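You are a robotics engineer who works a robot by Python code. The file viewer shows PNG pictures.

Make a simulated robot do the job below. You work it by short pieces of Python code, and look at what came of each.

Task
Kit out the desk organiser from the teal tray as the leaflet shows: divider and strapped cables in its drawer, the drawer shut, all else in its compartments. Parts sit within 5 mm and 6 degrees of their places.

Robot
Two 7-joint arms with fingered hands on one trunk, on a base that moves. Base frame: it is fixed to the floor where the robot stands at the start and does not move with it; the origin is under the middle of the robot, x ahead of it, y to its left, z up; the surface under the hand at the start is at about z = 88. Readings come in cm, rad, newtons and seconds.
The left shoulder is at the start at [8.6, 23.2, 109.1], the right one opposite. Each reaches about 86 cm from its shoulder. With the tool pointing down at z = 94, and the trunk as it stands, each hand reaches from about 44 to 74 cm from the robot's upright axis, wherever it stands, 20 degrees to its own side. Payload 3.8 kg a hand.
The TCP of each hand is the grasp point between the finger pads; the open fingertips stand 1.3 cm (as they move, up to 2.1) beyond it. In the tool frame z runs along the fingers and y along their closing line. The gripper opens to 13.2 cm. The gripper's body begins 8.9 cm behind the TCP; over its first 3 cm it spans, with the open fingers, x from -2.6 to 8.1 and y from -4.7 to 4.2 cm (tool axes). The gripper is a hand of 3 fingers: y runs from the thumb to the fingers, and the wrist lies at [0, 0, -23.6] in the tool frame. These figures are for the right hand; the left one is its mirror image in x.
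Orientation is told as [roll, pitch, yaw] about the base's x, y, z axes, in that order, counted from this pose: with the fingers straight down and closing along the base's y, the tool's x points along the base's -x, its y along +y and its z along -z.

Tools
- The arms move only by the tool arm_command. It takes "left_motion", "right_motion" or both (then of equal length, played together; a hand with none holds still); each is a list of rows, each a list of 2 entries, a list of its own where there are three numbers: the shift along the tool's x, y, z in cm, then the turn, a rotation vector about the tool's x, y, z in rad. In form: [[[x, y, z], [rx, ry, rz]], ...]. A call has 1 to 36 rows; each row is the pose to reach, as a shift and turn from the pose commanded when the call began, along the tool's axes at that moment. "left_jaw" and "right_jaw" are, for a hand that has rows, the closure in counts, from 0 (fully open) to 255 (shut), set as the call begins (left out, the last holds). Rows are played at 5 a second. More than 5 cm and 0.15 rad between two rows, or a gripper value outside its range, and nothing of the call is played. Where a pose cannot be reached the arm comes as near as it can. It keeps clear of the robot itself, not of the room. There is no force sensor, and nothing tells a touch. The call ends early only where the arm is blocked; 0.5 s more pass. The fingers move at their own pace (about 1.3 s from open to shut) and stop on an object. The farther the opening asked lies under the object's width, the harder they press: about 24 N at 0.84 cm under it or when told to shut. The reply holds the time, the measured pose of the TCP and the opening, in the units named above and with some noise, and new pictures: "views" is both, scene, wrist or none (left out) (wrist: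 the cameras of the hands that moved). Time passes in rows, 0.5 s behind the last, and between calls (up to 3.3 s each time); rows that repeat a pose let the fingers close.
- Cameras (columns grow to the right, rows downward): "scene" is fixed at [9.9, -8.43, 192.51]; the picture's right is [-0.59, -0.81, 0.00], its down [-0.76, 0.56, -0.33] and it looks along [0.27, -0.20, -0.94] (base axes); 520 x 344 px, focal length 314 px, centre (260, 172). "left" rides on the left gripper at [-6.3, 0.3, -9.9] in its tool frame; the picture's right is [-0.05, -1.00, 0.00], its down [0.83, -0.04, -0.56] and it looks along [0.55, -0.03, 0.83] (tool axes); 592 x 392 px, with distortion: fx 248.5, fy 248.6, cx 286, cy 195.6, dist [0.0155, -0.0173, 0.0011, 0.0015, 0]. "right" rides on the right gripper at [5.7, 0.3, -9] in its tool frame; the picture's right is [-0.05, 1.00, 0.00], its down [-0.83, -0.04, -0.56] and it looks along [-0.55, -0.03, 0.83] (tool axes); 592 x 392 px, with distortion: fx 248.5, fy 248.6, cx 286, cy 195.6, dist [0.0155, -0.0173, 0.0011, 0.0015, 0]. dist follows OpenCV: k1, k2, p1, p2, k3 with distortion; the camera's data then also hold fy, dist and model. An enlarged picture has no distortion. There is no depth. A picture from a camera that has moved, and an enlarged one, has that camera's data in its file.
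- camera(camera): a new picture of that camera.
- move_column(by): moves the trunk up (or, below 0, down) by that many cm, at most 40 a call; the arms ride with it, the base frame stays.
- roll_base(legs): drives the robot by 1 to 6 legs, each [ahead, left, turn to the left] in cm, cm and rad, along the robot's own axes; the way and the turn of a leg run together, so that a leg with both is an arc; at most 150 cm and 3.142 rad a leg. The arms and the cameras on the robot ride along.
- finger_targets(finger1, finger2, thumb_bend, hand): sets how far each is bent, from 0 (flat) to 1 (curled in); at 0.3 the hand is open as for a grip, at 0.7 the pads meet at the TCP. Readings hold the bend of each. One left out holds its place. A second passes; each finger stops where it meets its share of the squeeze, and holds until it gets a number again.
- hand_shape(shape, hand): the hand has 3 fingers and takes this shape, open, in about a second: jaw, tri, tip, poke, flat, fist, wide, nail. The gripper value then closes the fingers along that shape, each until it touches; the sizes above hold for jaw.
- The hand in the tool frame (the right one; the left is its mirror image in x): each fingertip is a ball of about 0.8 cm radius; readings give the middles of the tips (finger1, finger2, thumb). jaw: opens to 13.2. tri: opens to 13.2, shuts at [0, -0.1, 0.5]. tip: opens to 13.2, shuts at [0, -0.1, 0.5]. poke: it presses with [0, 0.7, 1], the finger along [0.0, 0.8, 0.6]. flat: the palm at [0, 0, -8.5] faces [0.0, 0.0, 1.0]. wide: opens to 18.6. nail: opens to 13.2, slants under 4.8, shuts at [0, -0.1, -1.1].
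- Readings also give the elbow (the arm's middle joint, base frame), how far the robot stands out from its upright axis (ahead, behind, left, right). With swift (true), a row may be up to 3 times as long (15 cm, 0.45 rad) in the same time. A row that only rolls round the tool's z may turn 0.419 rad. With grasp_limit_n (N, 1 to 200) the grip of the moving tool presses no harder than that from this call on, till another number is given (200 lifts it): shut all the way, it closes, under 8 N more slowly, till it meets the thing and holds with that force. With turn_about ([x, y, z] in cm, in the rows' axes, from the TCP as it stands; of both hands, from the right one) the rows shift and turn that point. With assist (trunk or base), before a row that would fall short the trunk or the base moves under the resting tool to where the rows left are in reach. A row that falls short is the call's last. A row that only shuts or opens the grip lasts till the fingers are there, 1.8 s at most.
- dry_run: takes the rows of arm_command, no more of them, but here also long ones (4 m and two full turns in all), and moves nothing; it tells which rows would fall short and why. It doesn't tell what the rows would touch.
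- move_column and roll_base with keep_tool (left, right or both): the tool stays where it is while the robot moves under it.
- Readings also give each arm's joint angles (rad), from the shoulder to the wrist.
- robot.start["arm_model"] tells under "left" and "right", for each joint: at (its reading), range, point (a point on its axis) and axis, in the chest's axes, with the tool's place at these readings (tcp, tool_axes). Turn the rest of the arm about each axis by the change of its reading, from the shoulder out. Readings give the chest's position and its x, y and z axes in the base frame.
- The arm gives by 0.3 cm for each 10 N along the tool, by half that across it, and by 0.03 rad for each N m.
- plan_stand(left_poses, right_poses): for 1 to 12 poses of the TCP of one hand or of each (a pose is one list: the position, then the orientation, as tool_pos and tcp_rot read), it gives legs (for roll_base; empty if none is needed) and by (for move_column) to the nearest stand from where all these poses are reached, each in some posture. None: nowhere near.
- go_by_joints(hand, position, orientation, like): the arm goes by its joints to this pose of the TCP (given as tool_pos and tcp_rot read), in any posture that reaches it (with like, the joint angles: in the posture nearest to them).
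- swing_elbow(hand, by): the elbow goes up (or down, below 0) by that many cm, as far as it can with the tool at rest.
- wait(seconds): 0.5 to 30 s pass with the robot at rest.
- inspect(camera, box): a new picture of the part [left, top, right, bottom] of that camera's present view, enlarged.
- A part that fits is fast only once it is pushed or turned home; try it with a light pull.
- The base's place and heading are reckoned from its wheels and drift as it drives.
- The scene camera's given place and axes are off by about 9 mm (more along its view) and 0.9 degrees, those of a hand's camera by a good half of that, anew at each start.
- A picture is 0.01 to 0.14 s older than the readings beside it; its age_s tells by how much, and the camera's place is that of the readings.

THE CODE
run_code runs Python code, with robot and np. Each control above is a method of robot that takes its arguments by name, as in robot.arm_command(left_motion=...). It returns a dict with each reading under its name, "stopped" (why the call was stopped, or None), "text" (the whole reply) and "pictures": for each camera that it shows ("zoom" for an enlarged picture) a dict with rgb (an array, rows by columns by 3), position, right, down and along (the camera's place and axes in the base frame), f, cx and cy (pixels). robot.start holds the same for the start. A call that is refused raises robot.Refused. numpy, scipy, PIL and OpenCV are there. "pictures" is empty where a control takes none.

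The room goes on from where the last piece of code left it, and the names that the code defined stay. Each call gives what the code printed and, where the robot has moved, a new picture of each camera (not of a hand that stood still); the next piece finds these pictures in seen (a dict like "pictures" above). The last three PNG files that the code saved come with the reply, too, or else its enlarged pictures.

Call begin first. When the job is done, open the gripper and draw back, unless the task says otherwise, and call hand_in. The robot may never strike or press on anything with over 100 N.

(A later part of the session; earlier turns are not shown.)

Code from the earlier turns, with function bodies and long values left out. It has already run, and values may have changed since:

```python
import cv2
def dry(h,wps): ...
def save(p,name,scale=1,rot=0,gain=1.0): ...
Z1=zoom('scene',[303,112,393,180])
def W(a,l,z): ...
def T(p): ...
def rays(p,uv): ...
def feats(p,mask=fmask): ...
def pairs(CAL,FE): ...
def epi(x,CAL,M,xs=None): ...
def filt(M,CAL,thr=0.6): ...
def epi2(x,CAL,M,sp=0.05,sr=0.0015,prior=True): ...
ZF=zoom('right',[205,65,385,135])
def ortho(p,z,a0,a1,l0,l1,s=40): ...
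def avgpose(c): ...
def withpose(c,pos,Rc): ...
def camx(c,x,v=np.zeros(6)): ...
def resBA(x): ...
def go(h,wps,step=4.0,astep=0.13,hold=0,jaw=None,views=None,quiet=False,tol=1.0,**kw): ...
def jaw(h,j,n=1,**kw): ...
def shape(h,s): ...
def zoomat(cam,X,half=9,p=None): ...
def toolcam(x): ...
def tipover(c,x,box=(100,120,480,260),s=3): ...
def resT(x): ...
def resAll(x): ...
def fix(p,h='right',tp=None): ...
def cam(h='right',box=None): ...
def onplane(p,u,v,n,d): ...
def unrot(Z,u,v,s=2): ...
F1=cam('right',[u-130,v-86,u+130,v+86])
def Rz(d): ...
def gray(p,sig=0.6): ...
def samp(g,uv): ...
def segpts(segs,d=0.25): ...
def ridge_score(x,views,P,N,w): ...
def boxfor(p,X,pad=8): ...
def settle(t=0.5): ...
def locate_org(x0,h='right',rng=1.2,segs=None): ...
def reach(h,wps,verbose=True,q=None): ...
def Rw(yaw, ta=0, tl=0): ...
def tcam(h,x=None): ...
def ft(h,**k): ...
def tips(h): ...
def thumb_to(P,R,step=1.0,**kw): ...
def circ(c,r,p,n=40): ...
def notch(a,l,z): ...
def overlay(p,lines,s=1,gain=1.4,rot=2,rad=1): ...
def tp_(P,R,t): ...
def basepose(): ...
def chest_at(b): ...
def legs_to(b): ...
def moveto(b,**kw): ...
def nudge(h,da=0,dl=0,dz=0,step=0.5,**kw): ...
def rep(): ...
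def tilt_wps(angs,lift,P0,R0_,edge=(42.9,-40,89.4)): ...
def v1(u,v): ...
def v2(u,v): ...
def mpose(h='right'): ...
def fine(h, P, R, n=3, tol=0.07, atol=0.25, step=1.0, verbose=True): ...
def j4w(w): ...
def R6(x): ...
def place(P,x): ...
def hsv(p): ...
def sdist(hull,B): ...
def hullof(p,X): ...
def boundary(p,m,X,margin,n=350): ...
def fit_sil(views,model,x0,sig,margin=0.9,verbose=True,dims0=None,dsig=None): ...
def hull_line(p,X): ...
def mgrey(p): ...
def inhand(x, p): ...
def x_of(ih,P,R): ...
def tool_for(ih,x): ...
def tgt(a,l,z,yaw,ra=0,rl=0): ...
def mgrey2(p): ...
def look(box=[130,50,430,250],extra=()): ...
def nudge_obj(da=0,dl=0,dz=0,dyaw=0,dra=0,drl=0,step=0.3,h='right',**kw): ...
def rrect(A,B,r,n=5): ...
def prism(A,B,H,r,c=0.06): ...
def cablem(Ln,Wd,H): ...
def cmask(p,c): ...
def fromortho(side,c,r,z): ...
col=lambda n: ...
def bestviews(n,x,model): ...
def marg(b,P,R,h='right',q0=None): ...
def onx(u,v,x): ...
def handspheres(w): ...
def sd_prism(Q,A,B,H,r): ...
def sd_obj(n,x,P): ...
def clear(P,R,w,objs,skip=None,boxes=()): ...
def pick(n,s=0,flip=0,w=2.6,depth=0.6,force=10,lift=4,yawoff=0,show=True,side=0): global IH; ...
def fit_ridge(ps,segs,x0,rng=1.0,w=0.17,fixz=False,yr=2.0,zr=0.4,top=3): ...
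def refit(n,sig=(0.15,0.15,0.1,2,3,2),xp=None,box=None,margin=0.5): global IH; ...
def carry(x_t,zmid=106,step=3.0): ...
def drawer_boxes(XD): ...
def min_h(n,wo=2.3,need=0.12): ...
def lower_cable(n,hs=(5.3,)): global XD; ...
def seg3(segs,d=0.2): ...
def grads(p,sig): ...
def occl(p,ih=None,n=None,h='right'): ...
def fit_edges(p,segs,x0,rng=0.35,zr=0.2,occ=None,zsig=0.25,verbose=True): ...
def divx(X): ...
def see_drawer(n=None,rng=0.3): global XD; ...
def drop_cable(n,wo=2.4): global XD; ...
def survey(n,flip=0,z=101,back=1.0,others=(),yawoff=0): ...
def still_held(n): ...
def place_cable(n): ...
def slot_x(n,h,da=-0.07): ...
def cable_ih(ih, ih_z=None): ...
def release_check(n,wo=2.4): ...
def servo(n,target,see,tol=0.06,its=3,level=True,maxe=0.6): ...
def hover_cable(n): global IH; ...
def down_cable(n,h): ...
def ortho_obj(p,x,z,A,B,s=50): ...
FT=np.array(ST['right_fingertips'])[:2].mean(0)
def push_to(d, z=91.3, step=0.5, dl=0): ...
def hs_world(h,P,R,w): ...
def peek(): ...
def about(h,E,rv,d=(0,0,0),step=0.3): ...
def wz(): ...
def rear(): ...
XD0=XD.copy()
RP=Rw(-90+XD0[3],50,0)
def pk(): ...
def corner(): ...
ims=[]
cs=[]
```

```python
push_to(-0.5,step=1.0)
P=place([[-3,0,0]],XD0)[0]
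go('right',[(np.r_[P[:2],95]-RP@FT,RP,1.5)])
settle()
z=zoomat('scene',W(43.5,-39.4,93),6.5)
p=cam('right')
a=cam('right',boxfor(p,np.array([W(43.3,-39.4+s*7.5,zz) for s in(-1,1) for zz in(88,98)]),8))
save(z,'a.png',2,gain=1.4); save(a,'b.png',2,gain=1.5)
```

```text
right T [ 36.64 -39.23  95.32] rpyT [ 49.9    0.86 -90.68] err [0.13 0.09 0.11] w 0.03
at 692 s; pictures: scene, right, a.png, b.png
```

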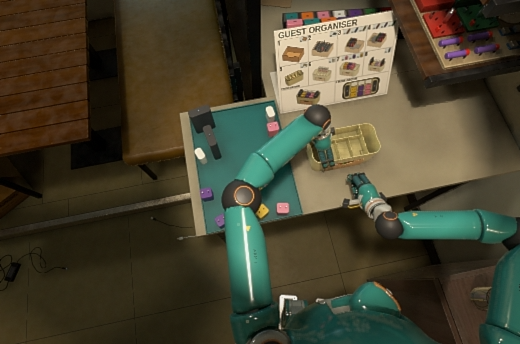

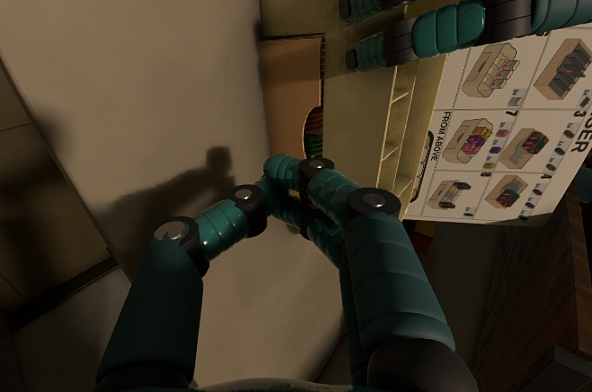

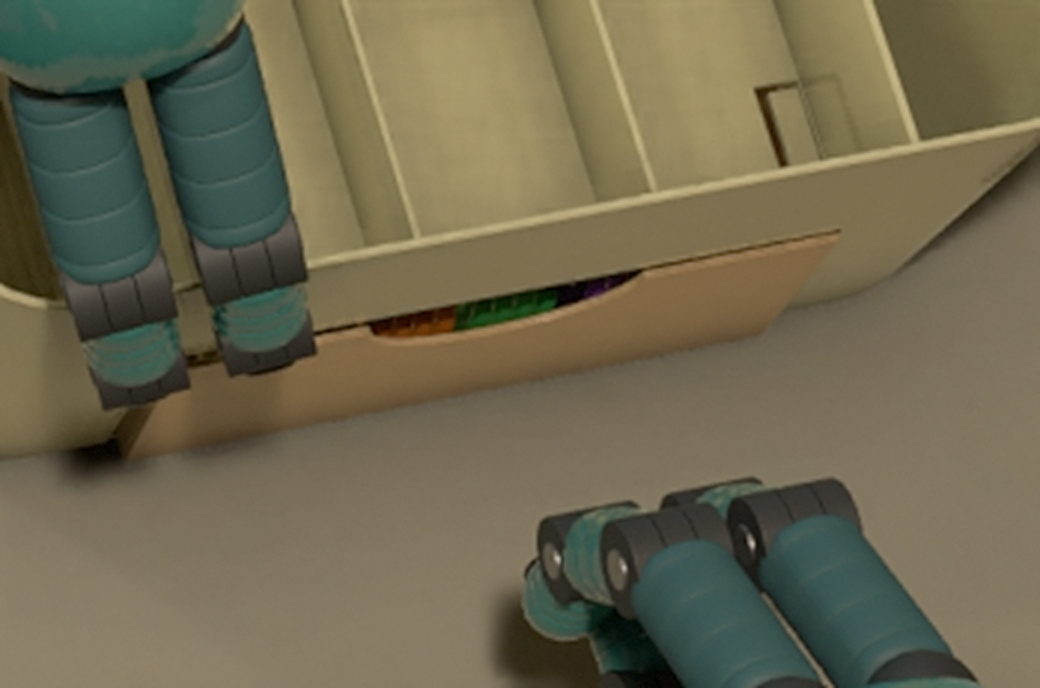

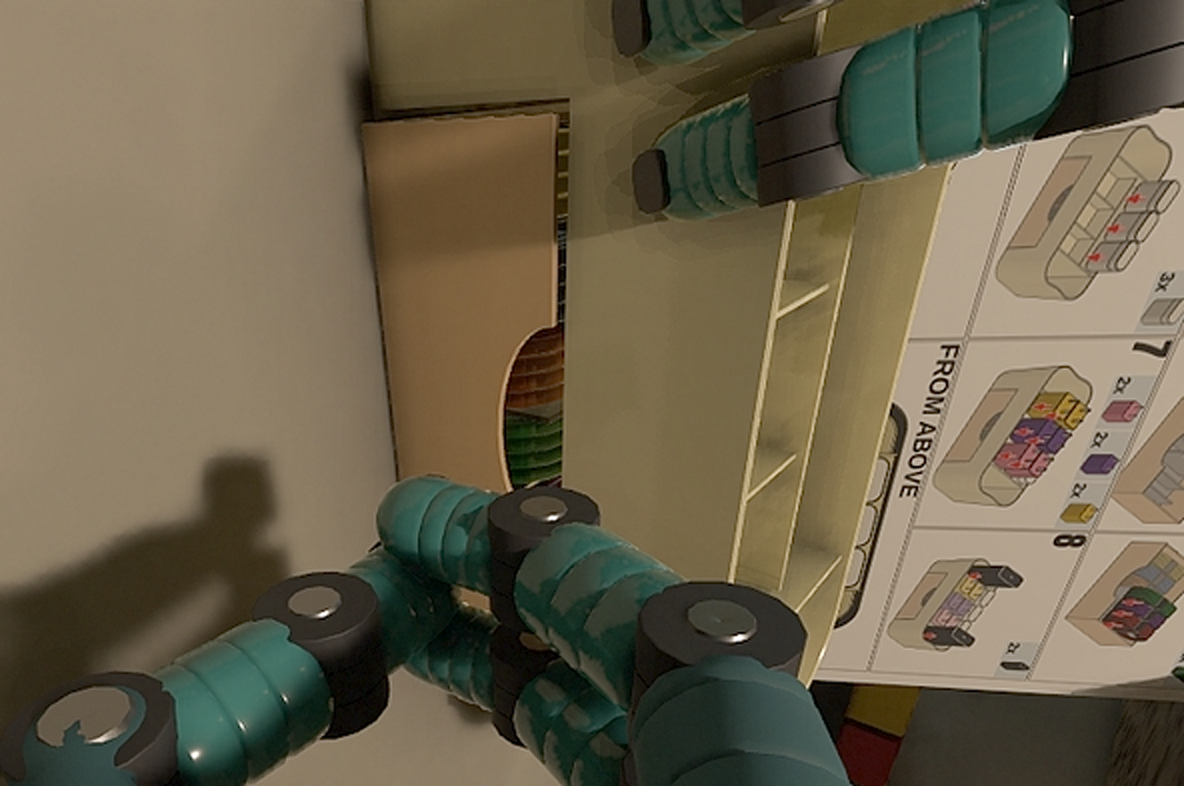

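```python
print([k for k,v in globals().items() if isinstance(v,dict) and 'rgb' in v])
R=Rw(-90,10,0)
wps=[(W(35,-46,102),Rw(-90,35,0),3.0),(W(43.5,-48,102),R,3.0)]
print(dry('right',wps)['text'])
go('right',wps)
settle()
p=cam('right'); print(T(p['position']))
a=cam('right',boxfor(p,np.array([W(43.3,-39.4+s*7.5,zz) for s in(-1,1) for zz in(88,98)]),8))
save(a,'b.png',2,gain=1.5)
```

```text
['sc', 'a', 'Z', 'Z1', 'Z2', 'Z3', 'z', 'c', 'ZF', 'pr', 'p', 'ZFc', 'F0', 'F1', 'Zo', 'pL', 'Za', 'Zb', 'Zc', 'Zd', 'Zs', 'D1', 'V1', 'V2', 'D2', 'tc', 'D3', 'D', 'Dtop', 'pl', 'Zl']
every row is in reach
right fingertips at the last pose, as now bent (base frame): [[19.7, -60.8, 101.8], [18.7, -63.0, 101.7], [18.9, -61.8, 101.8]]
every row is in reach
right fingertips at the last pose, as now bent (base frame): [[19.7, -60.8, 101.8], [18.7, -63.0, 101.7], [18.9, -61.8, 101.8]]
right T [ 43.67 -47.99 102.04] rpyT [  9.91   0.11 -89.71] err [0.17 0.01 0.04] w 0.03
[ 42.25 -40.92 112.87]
at 694 s; pictures: scene, right, b.png
```

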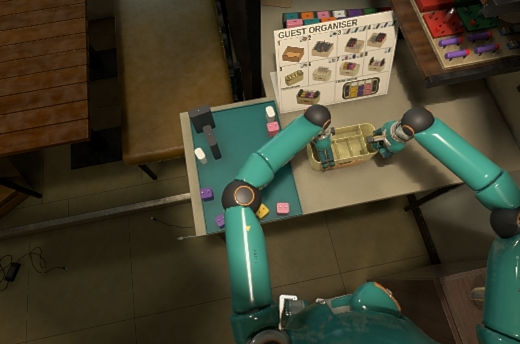

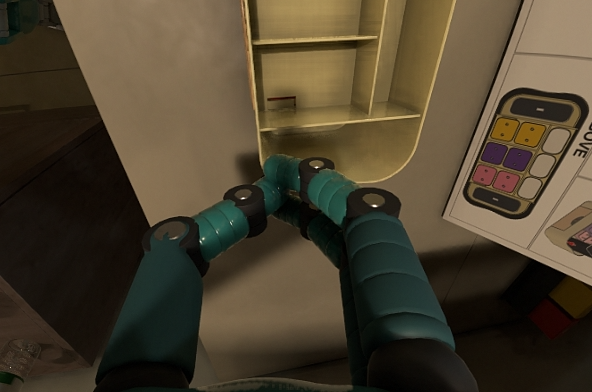

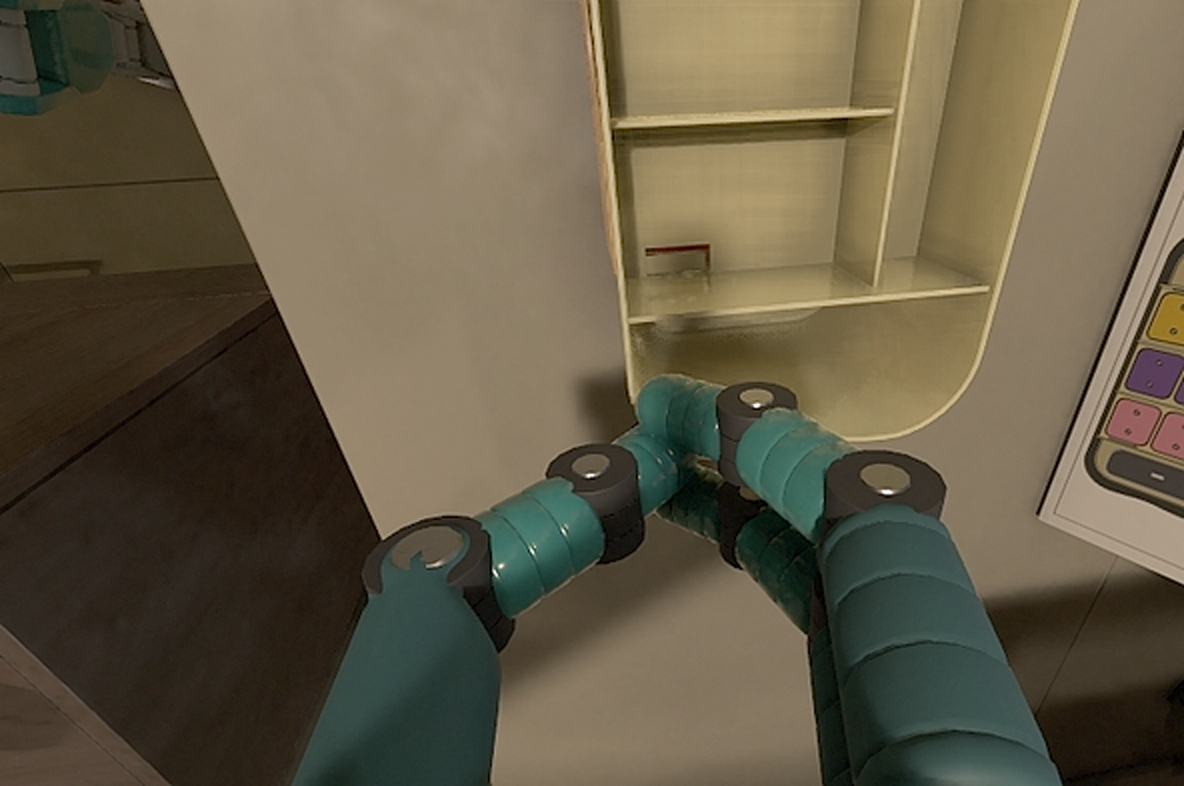

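```python
a=cam('right',[180,0,378,131]); save(a,'a.png',2,gain=1.3)
names=['Z','Z1','Z2','Z3','ZF','ZFc','F0','F1','Zo','Za','Zb','Zc']
t=[]
for k in names:
    im=cv2.resize(globals()[k]['rgb'],(440,292)); im=(255*(im/255.)**(1/1.3)).astype(np.uint8); cv2.putText(im,k,(5,25),0,0.9,(255,255,0),2); t.append(im)
save(np.vstack([np.hstack(t[i:i+3]) for i in range(0,12,3)]),'b.png')
```

```text
at 694 s; pictures: a.png, b.png
```

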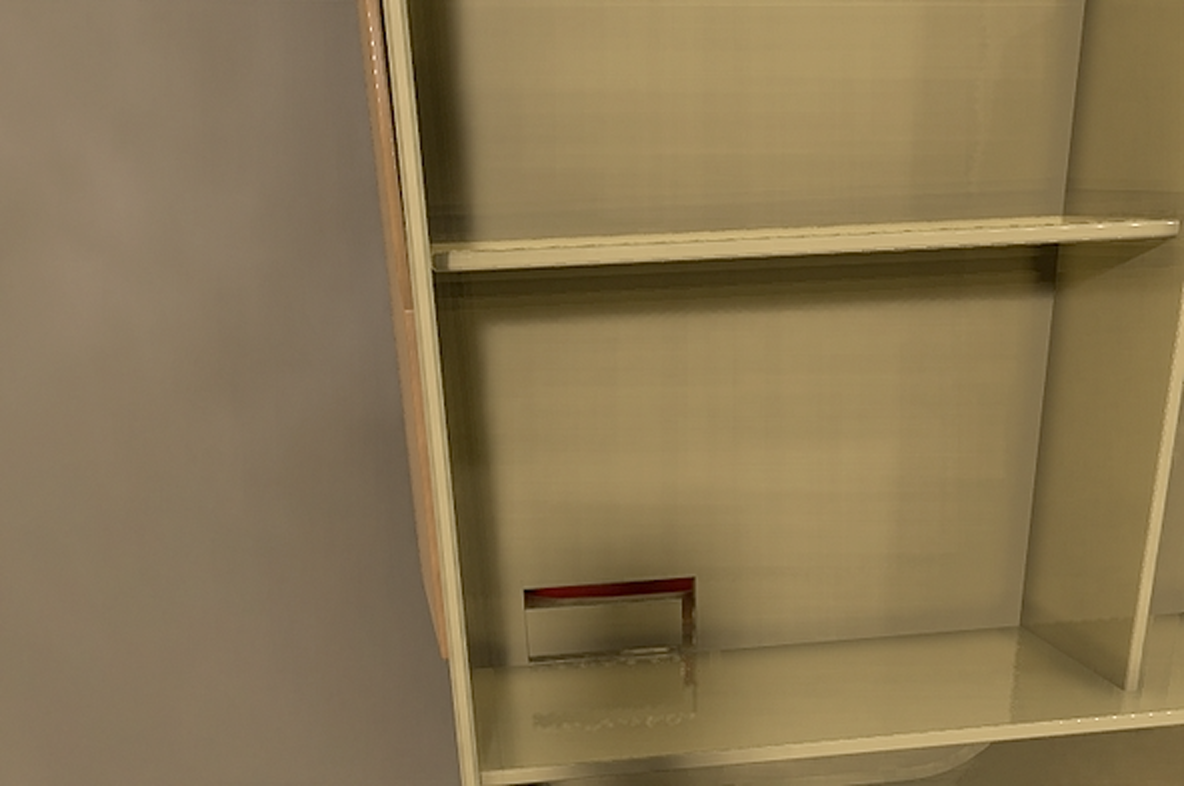

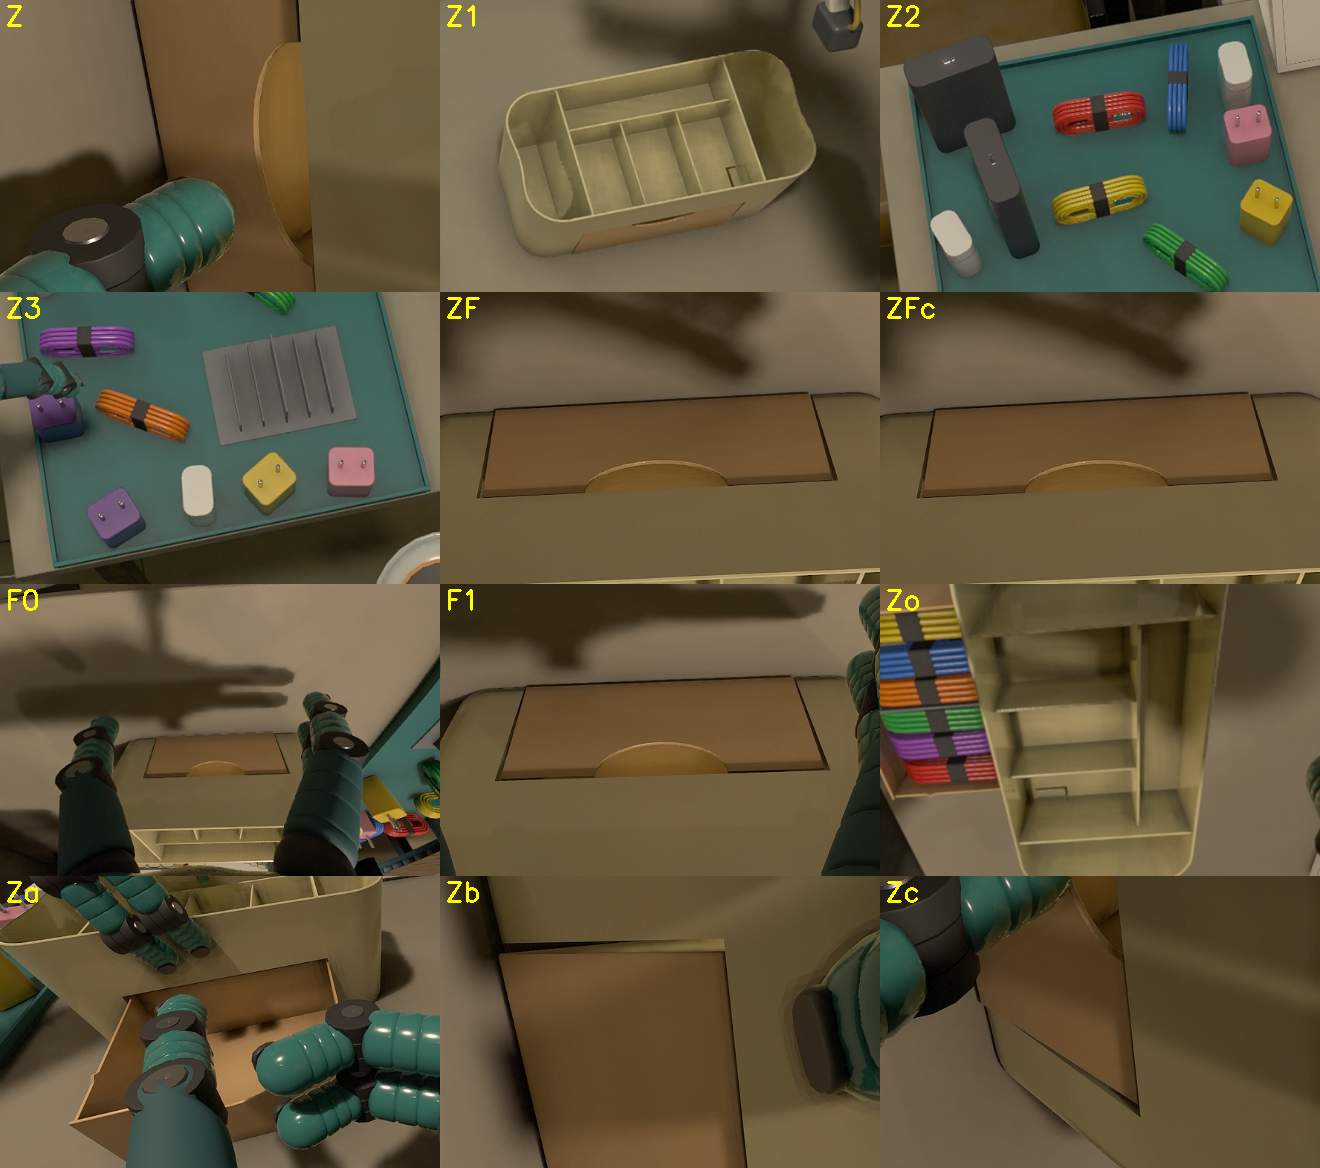

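```python
P=place([[-2,1,0]],XD0)[0]
go('right',[(W(36,-45,102),Rw(-90,35,0),3.0),(np.r_[P[:2],94]-RP@FT,RP,2.5)])
push_to(1.5,dl=1,step=1.0)
ims=[]; cs=[]
def corner(): cs.append(cam('right',[215,15,365,114])['rgb'])
for d in (2.6,2.9,3.1):
    push_to(d,dl=1,step=0.15); pk(); corner()
save(np.vstack([np.hstack(ims[:2]),np.hstack([ims[2],ims[2]*0])]),'b.png',1.2); save(np.vstack([np.hstack(cs[:2]),np.hstack([cs[2],cs[2]*0])]),'c.png',1,gain=1.5)
```

```text
right T [ 37.46 -38.19  94.09] rpyT [ 49.9    0.97 -90.74] err [-0.07  0.15 -0.12] w 0.03
R err [-0.    0.04  0.03] R [ 42.13 -38.38  91.54] L [ 48.63 -32.65  96.72]
R err [-0.1   0.08 -0.  ] R [ 42.33 -38.34  91.51] L [ 48.69 -32.54  96.76]
R err [-0.19  0.11 -0.12] R [ 42.44 -38.31  91.39] L [ 48.72 -32.47  96.66]
at 703 s; pictures: scene, right, b.png, c.png
```

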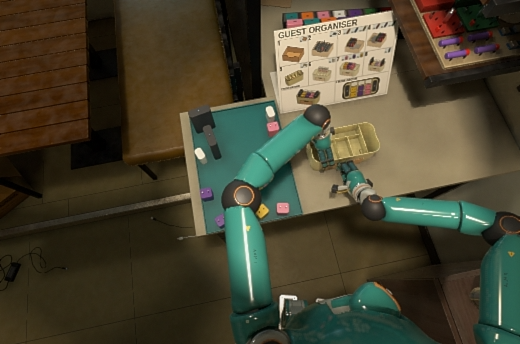

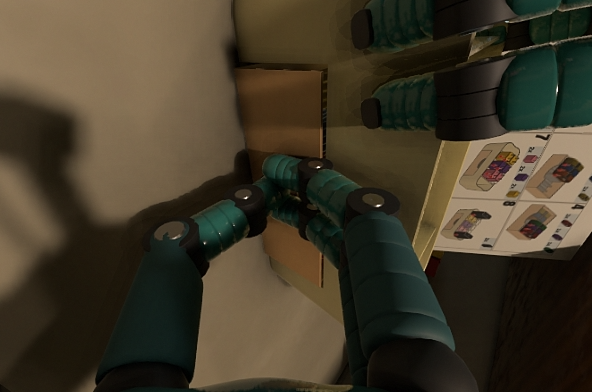

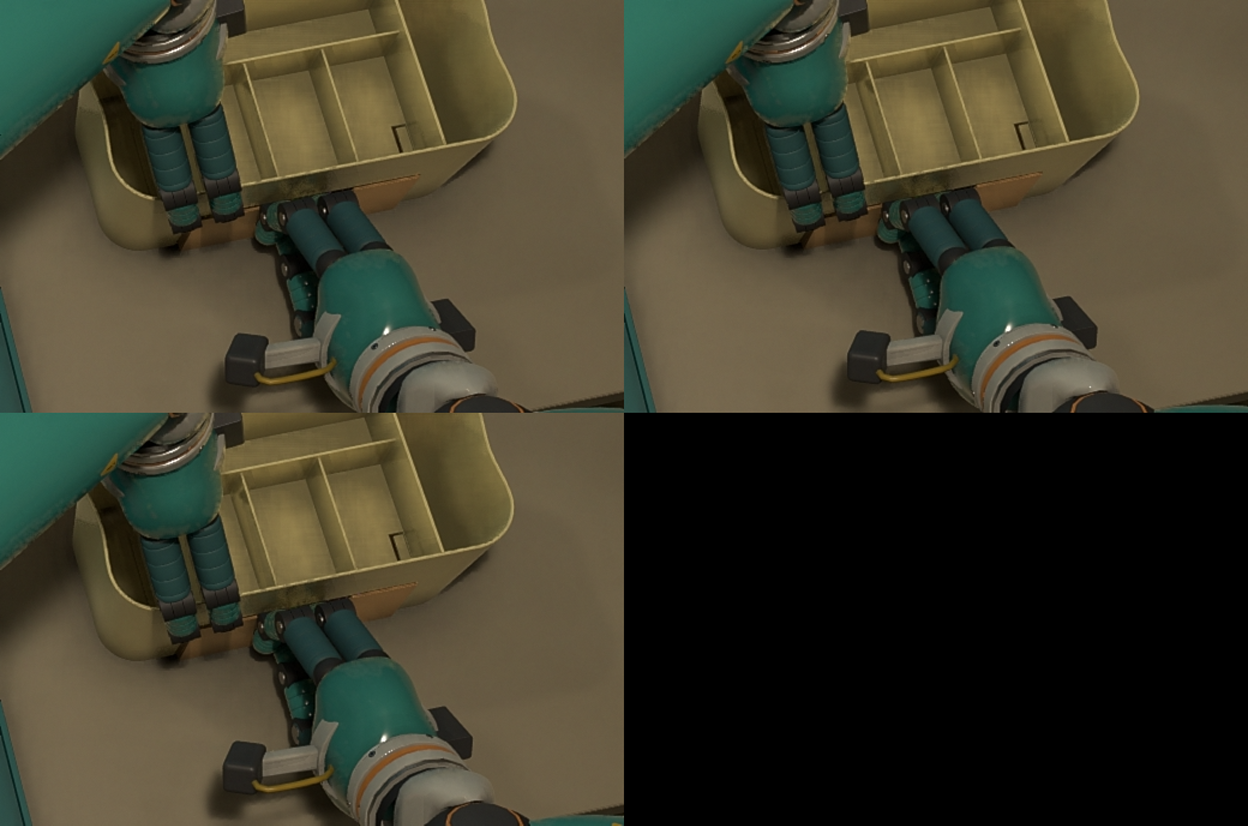

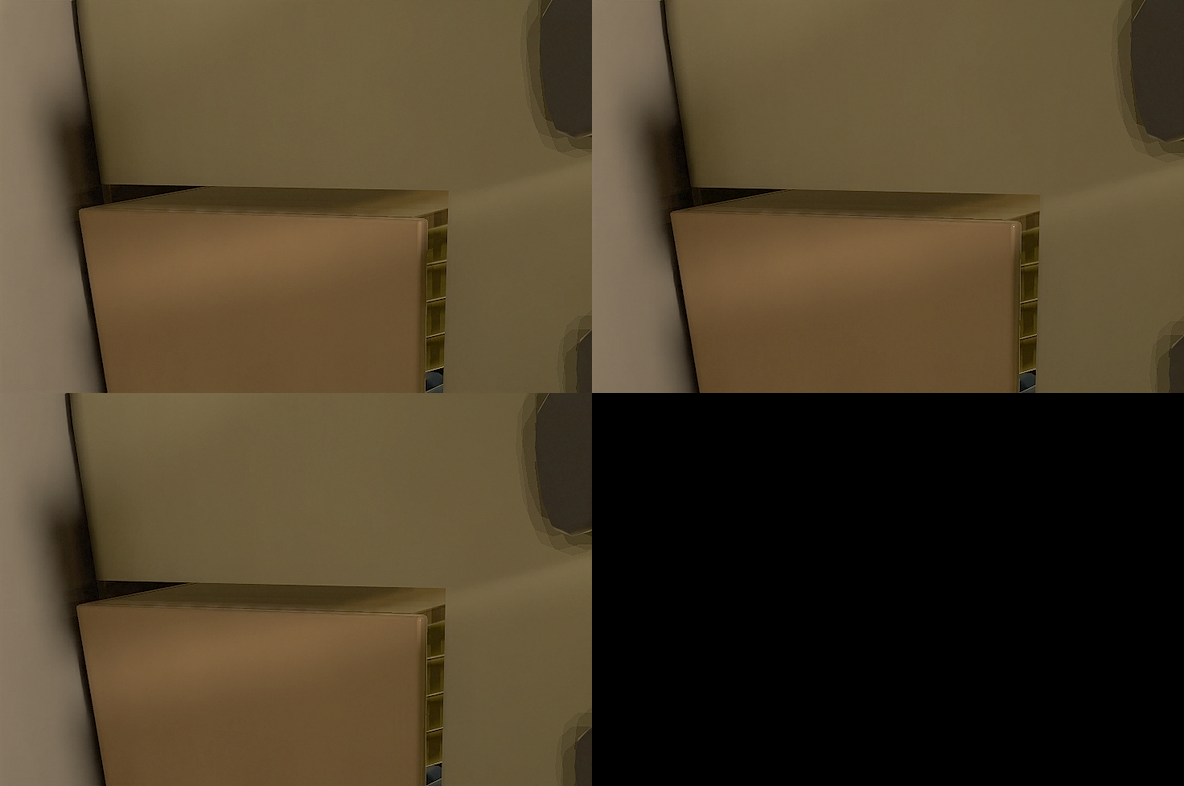

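```python
push_to(1.0,dl=1,step=0.5)
for lean in (50,60,68):
    R=Rw(-90,lean,0); S=handspheres(0.0)
    try:
        c,r=S
    except Exception: 
        S=np.array(S); c,r=S[:,:3],S[:,3]
    X=np.array([T(R@(q-FT)) for q in c]); r=np.array(r)
    o=np.argsort(-(X[:,0]+r))[:14]
    print(lean,'lowest',(X[:,2]-r).min().round(2)); print(np.c_[X[o],r[o],X[o,0]+r[o]].round(2))
save(cam('right',[200,100,440,259]),'a.png',2,gain=1.4)
```

```text
50 lowest -1.46
[[ 0.46 -1.18  0.51  0.8   1.26]
 [ 0.46  1.22  0.51  0.8   1.26]
 [ 0.41 -1.18  0.97  0.84  1.24]
 [ 0.41  1.22  0.97  0.84  1.24]
 [ 0.35 -1.18  1.43  0.87  1.22]
 [ 0.35  1.22  1.43  0.87  1.22]
 [ 0.3  -1.18  1.89  0.91  1.2 ]
 [ 0.3   1.22  1.89  0.91  1.2 ]
 [ 0.24 -1.18  2.36  0.94  1.19]
 [ 0.24  1.22  2.36  0.94  1.19]
 [ 0.19 -1.18  2.82  0.98  1.17]
 [ 0.19  1.22  2.82  0.98  1.17]
 [ 0.64 -1.18 -0.09  0.38  1.02]
 [ 0.64  1.22 -0.09  0.38  1.02]]
60 lowest -2.59
[[ 0.37  1.22  0.58  0.8   1.17]
 [ 0.37 -1.18  0.58  0.8   1.17]
 [ 0.23 -1.18  1.03  0.84  1.07]
 [ 0.23  1.22  1.03  0.84  1.07]
 [ 0.65 -1.18  0.03  0.38  1.03]
 [ 0.65  1.22  0.03  0.38  1.03]
 [ 0.1  -1.18  1.47  0.87  0.97]
 [ 0.1   1.22  1.47  0.87  0.97]
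 [-0.04 -1.18  1.92  0.91  0.87]
 [-0.04  1.22  1.92  0.91  0.87]
 [-0.17 -1.18  2.36  0.94  0.77]
 [-0.17  1.22  2.36  0.94  0.77]
 [-0.31 -1.18  2.81  0.98  0.67]
 [-0.31  1.22  2.81  0.98  0.67]]
68 lowest -3.46
[[ 0.28  1.22  0.63  0.8   1.08]
 [ 0.28 -1.18  0.63  0.8   1.08]
 [ 0.64 -1.18  0.12  0.38  1.02]
 [ 0.64  1.22  0.12  0.38  1.02]
 [ 0.09 -1.18  1.05  0.84  0.92]
 [ 0.09  1.22  1.05  0.84  0.92]
 [-0.11 -1.18  1.47  0.87  0.76]
 [-0.11  1.22  1.47  0.87  0.76]
 [-0.3  -1.18  1.89  0.91  0.6 ]
 [-0.3   1.22  1.89  0.91  0.6 ]
 [ 0.19  0.02 -0.78  0.38  0.57]
 [-0.5  -1.18  2.31  0.94  0.45]
 [-0.5   1.22  2.31  0.94  0.45]
 [-0.45  0.02 -0.8   0.8   0.35]]
at 704 s; pictures: scene, right, a.png
```

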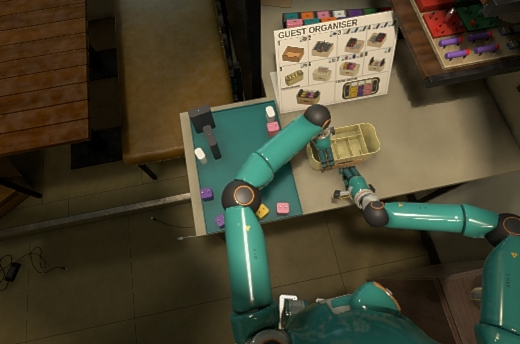

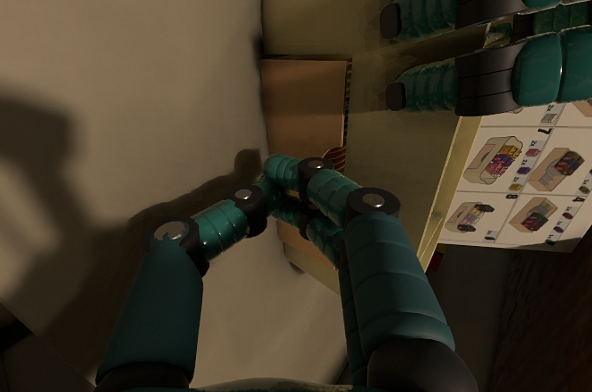

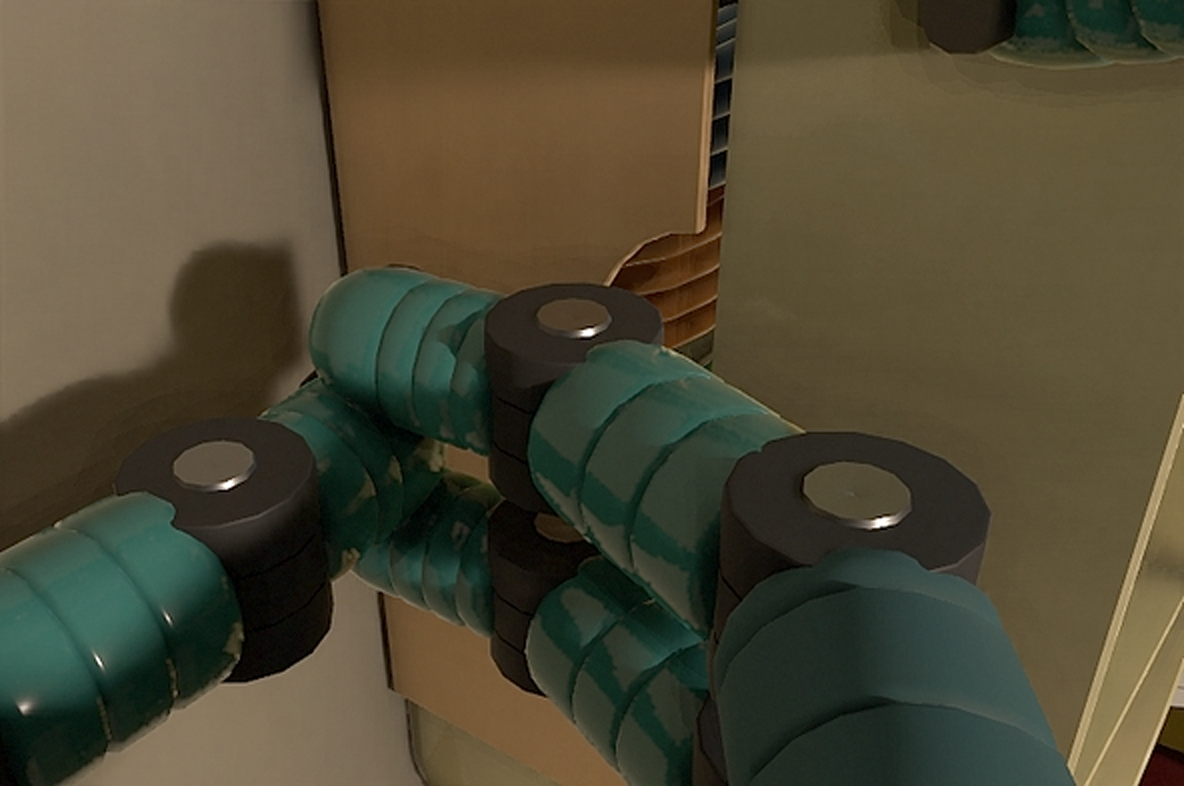

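```python
S=handspheres(0.0); c,r=S[:,:3],S[:,3]
for yaw,lean in ((0,35),(0,42),(-30,45),(-45,48),(-60,52),(-90,58)):
    R=Rw(yaw,lean,0); X=np.array([T(R@q) for q in c]); k=np.argmax(X[:,0]+r); X=X-X[k]; X[:,0]-=r[k]; X[:,2]+=91.4
    up=X[:,2]+r*0.3>93.5
    lf=(X[:,2]+r>95)&(X[:,1]+r>4.3)
    print(yaw,lean,'lead',c[k].round(2),'lowest',(X[:,2]-r).min().round(2),'above lintel',(X[up,0]+r[up]).max().round(2),'near left hand',(X[lf,0]+r[lf]).max().round(2) if lf.any() else None,'cam',(T(R@(np.array([8.1,0,-9])-c[k]))+[0,0,91.4]).round(1))
    P=W(42.5,-39.4,91.4)-R@c[k]
    print('   ',dry('right',[(P+W(-3,0,1),R),(P+W(0.7,0,0),R)])['text'][:60].split('\n')[0])
```

```text
0 35 lead [-1.2   0.81  0.5 ] lowest 89.21 above lintel -1.12 near left hand None cam [-13.1  -0.8  93.8]
every row is in reach
right fingertips at the last pose, as now bent (base frame): [[20.3, -53.8, 90.3], [22.1, -54.7, 91.6], [21.0, -54.5, 91.1]]
    every row is in reach
0 42 lead [-1.2   0.81  0.5 ] lowest 88.99 above lintel -1.74 near left hand None cam [-13.3  -0.8  92.2]
every row is in reach
right fingertips at the last pose, as now bent (base frame): [[20.5, -53.9, 90.0], [22.1, -54.7, 91.6], [21.1, -54.5, 90.9]]
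    every row is in reach
-30 45 lead [-1.2   0.81  0.5 ] lowest 89.06 above lintel -0.78 near left hand -3.55 cam [-12.7   3.9  92.1]
every row is in reach
right fingertips at the last pose, as now bent (base frame): [[21.0, -52.7, 89.9], [21.9, -54.4, 91.3], [21.2, -53.7, 90.6]]
    every row is in reach
-45 48 lead [-1.2   0.81  0.5 ] lowest 89.22 above lintel -0.33 near left hand -2.73 cam [-11.8   6.   92.4]
every row is in reach
right fingertips at the last pose, as now bent (base frame): [[21.5, -52.2, 89.9], [21.9, -54.3, 91.1], [21.4, -53.3, 90.5]]
    every row is in reach
-60 52 lead [-1.2   0.81  0.5 ] lowest 89.12 above lintel -0.31 near left hand -2.03 cam [-10.8   7.6  93. ]
every row is in reach
right fingertips at the last pose, as now bent (base frame): [[22.0, -51.9, 90.1], [21.9, -54.1, 91.0], [21.7, -53.0, 90.5]]
    every row is in reach
-90 58 lead [-1.2   0.81  0.5 ] lowest 88.46 above lintel -0.41 near left hand None cam [-8.5  9.3 95.7]
every row is in reach
right fingertips at the last pose, as now bent (base frame): [[23.0, -51.5, 90.9], [22.1, -53.7, 90.9], [22.3, -52.5, 90.7]]
    every row is in reach
at 704 s; pictures: scene
```

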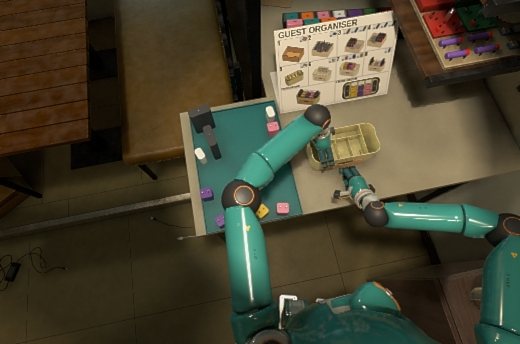

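```python
RQ=Rw(0,35,0); LEAD=np.array([-1.2,0.81,0.5])
def tip_to(a,l=-38.6,z=91.3,step=0.2): return go('right',[(W(a-0.8,l,z)-RQ@LEAD,RQ)],step=step,quiet=True)
go('right',[(W(37,-39,95),RP,1.5),(W(37,-39.5,96),RQ,2.0)])
tip_to(42.5,step=1.0)
ims=[]; cs=[]
tip_to(43.4); pk()
save(cam('right'),'a.png',2,gain=1.4); save(ims[-1],'b.png',2)
```

```text
right T [ 37.02 -39.45  96.05] rpyT [  0.23 -35.12  -0.1 ] err [0.02 0.05 0.05] w 0.03
R err [0.16 0.   0.06] R [ 41.49 -39.41  91.08] L [ 48.74 -32.68  96.61]
at 712 s; pictures: scene, right, a.png, b.png
```

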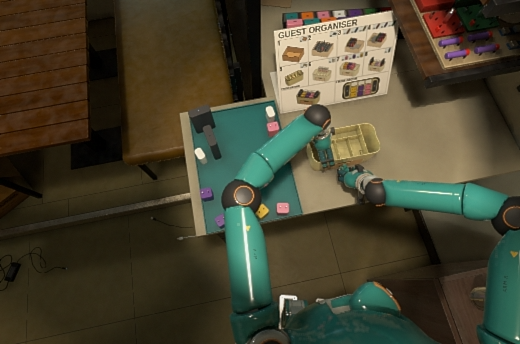

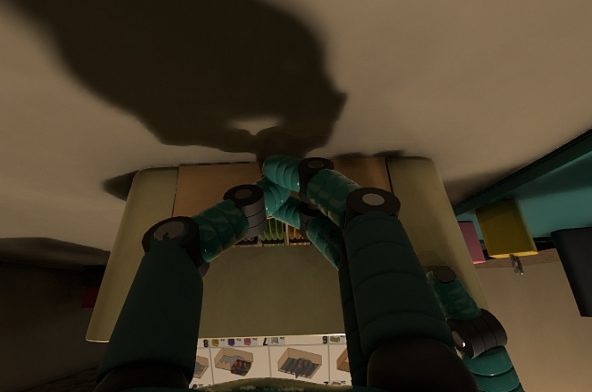

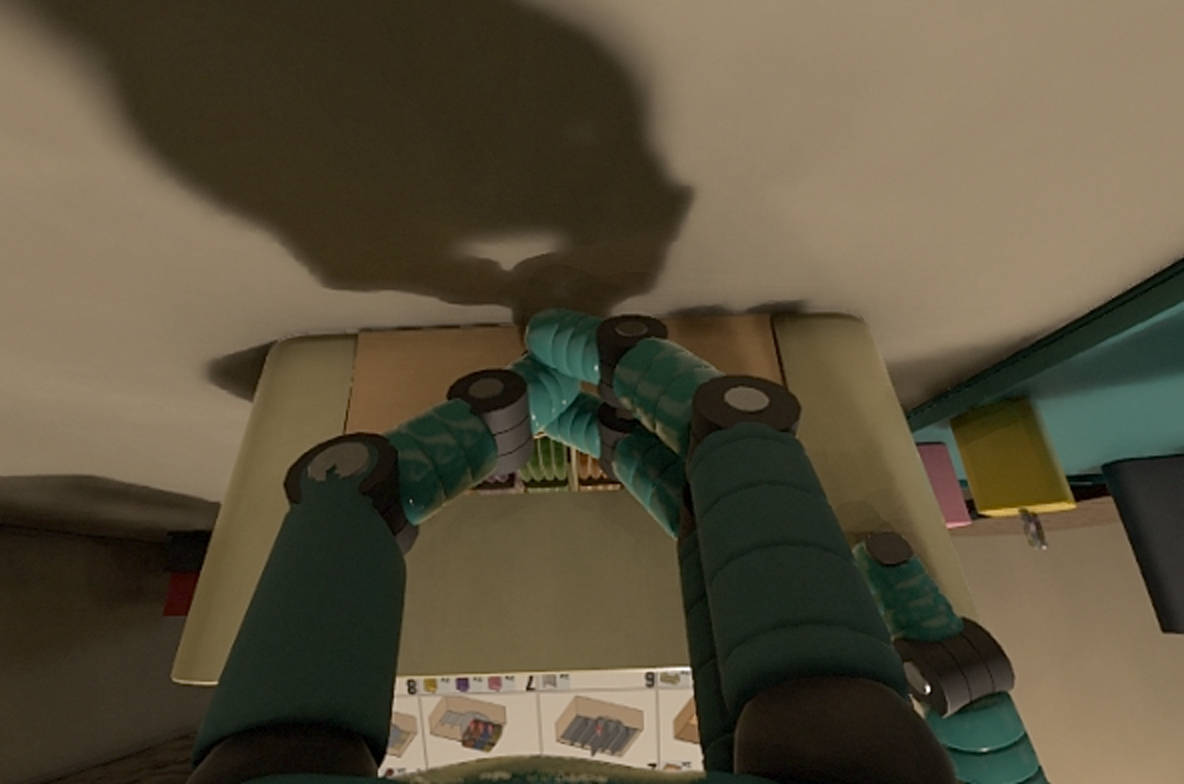

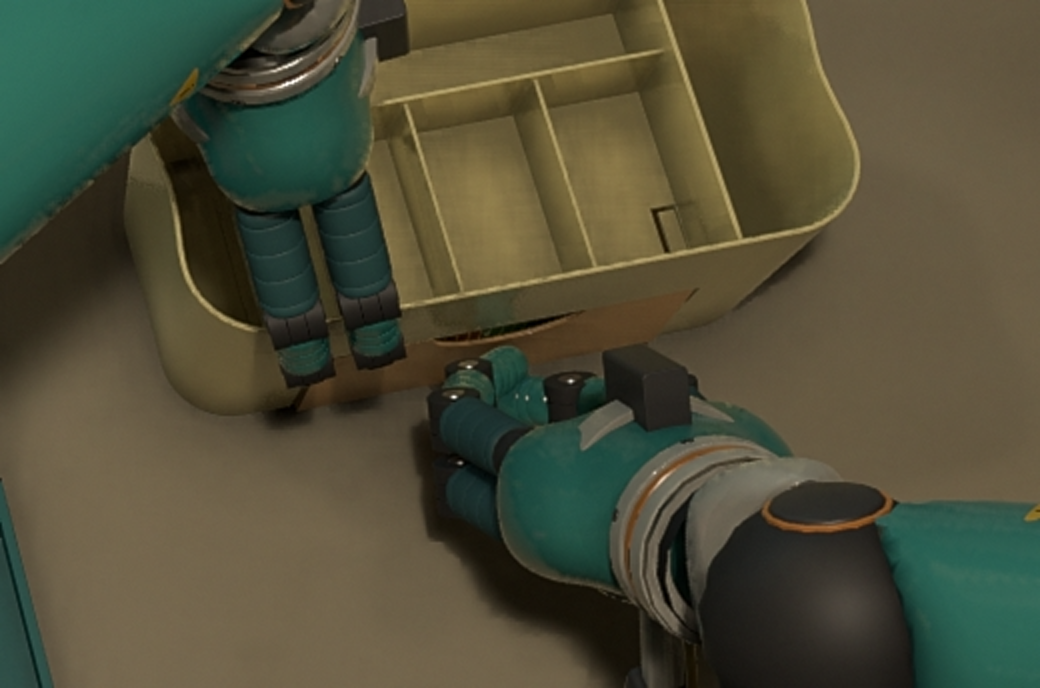

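```python
tip_to(40,step=1.0)
print(T(F1['position']),T(F1['along']),T(ZF['position']),T(ZF['along']))
go('right',[(W(35.5,-39.3,96),Rw(0,20,0),2.0)])
jaw('right',60,2); settle()
p=cam('right'); print(T(p['position']))
a=cam('right',boxfor(p,np.array([W(43.5,-39.3+s*7.5,zz) for s in(-1,1) for zz in(88,94)]),6))
z=zoomat('scene',W(46,-39.4,93),9)
save(np.vstack([a['rgb'],cv2.resize(F1['rgb'],a['rgb'].shape[1::-1])]),'a.png',2,gain=1.5,rot=2); save(np.vstack([z['rgb'],Z1['rgb']]),'b.png',2,gain=1.3)
```

```text
[ 28.22 -40.03 102.88] [ 0.69 -0.02 -0.72] [ 29.04 -40.74 109.73] [ 0.85 -0.03 -0.52]
right T [ 35.41 -39.13  96.18] rpyT [ -0.11 -20.11  -0.04] err [-0.09  0.17  0.18] w 0.03
right T [ 35.42 -39.16  96.15] rpyT [ -0.11 -20.23  -0.04] err [-0.08  0.14  0.15] w 10.06
[ 25.02 -38.57 104.01]
at 716 s; pictures: scene, right, a.png, b.png
```

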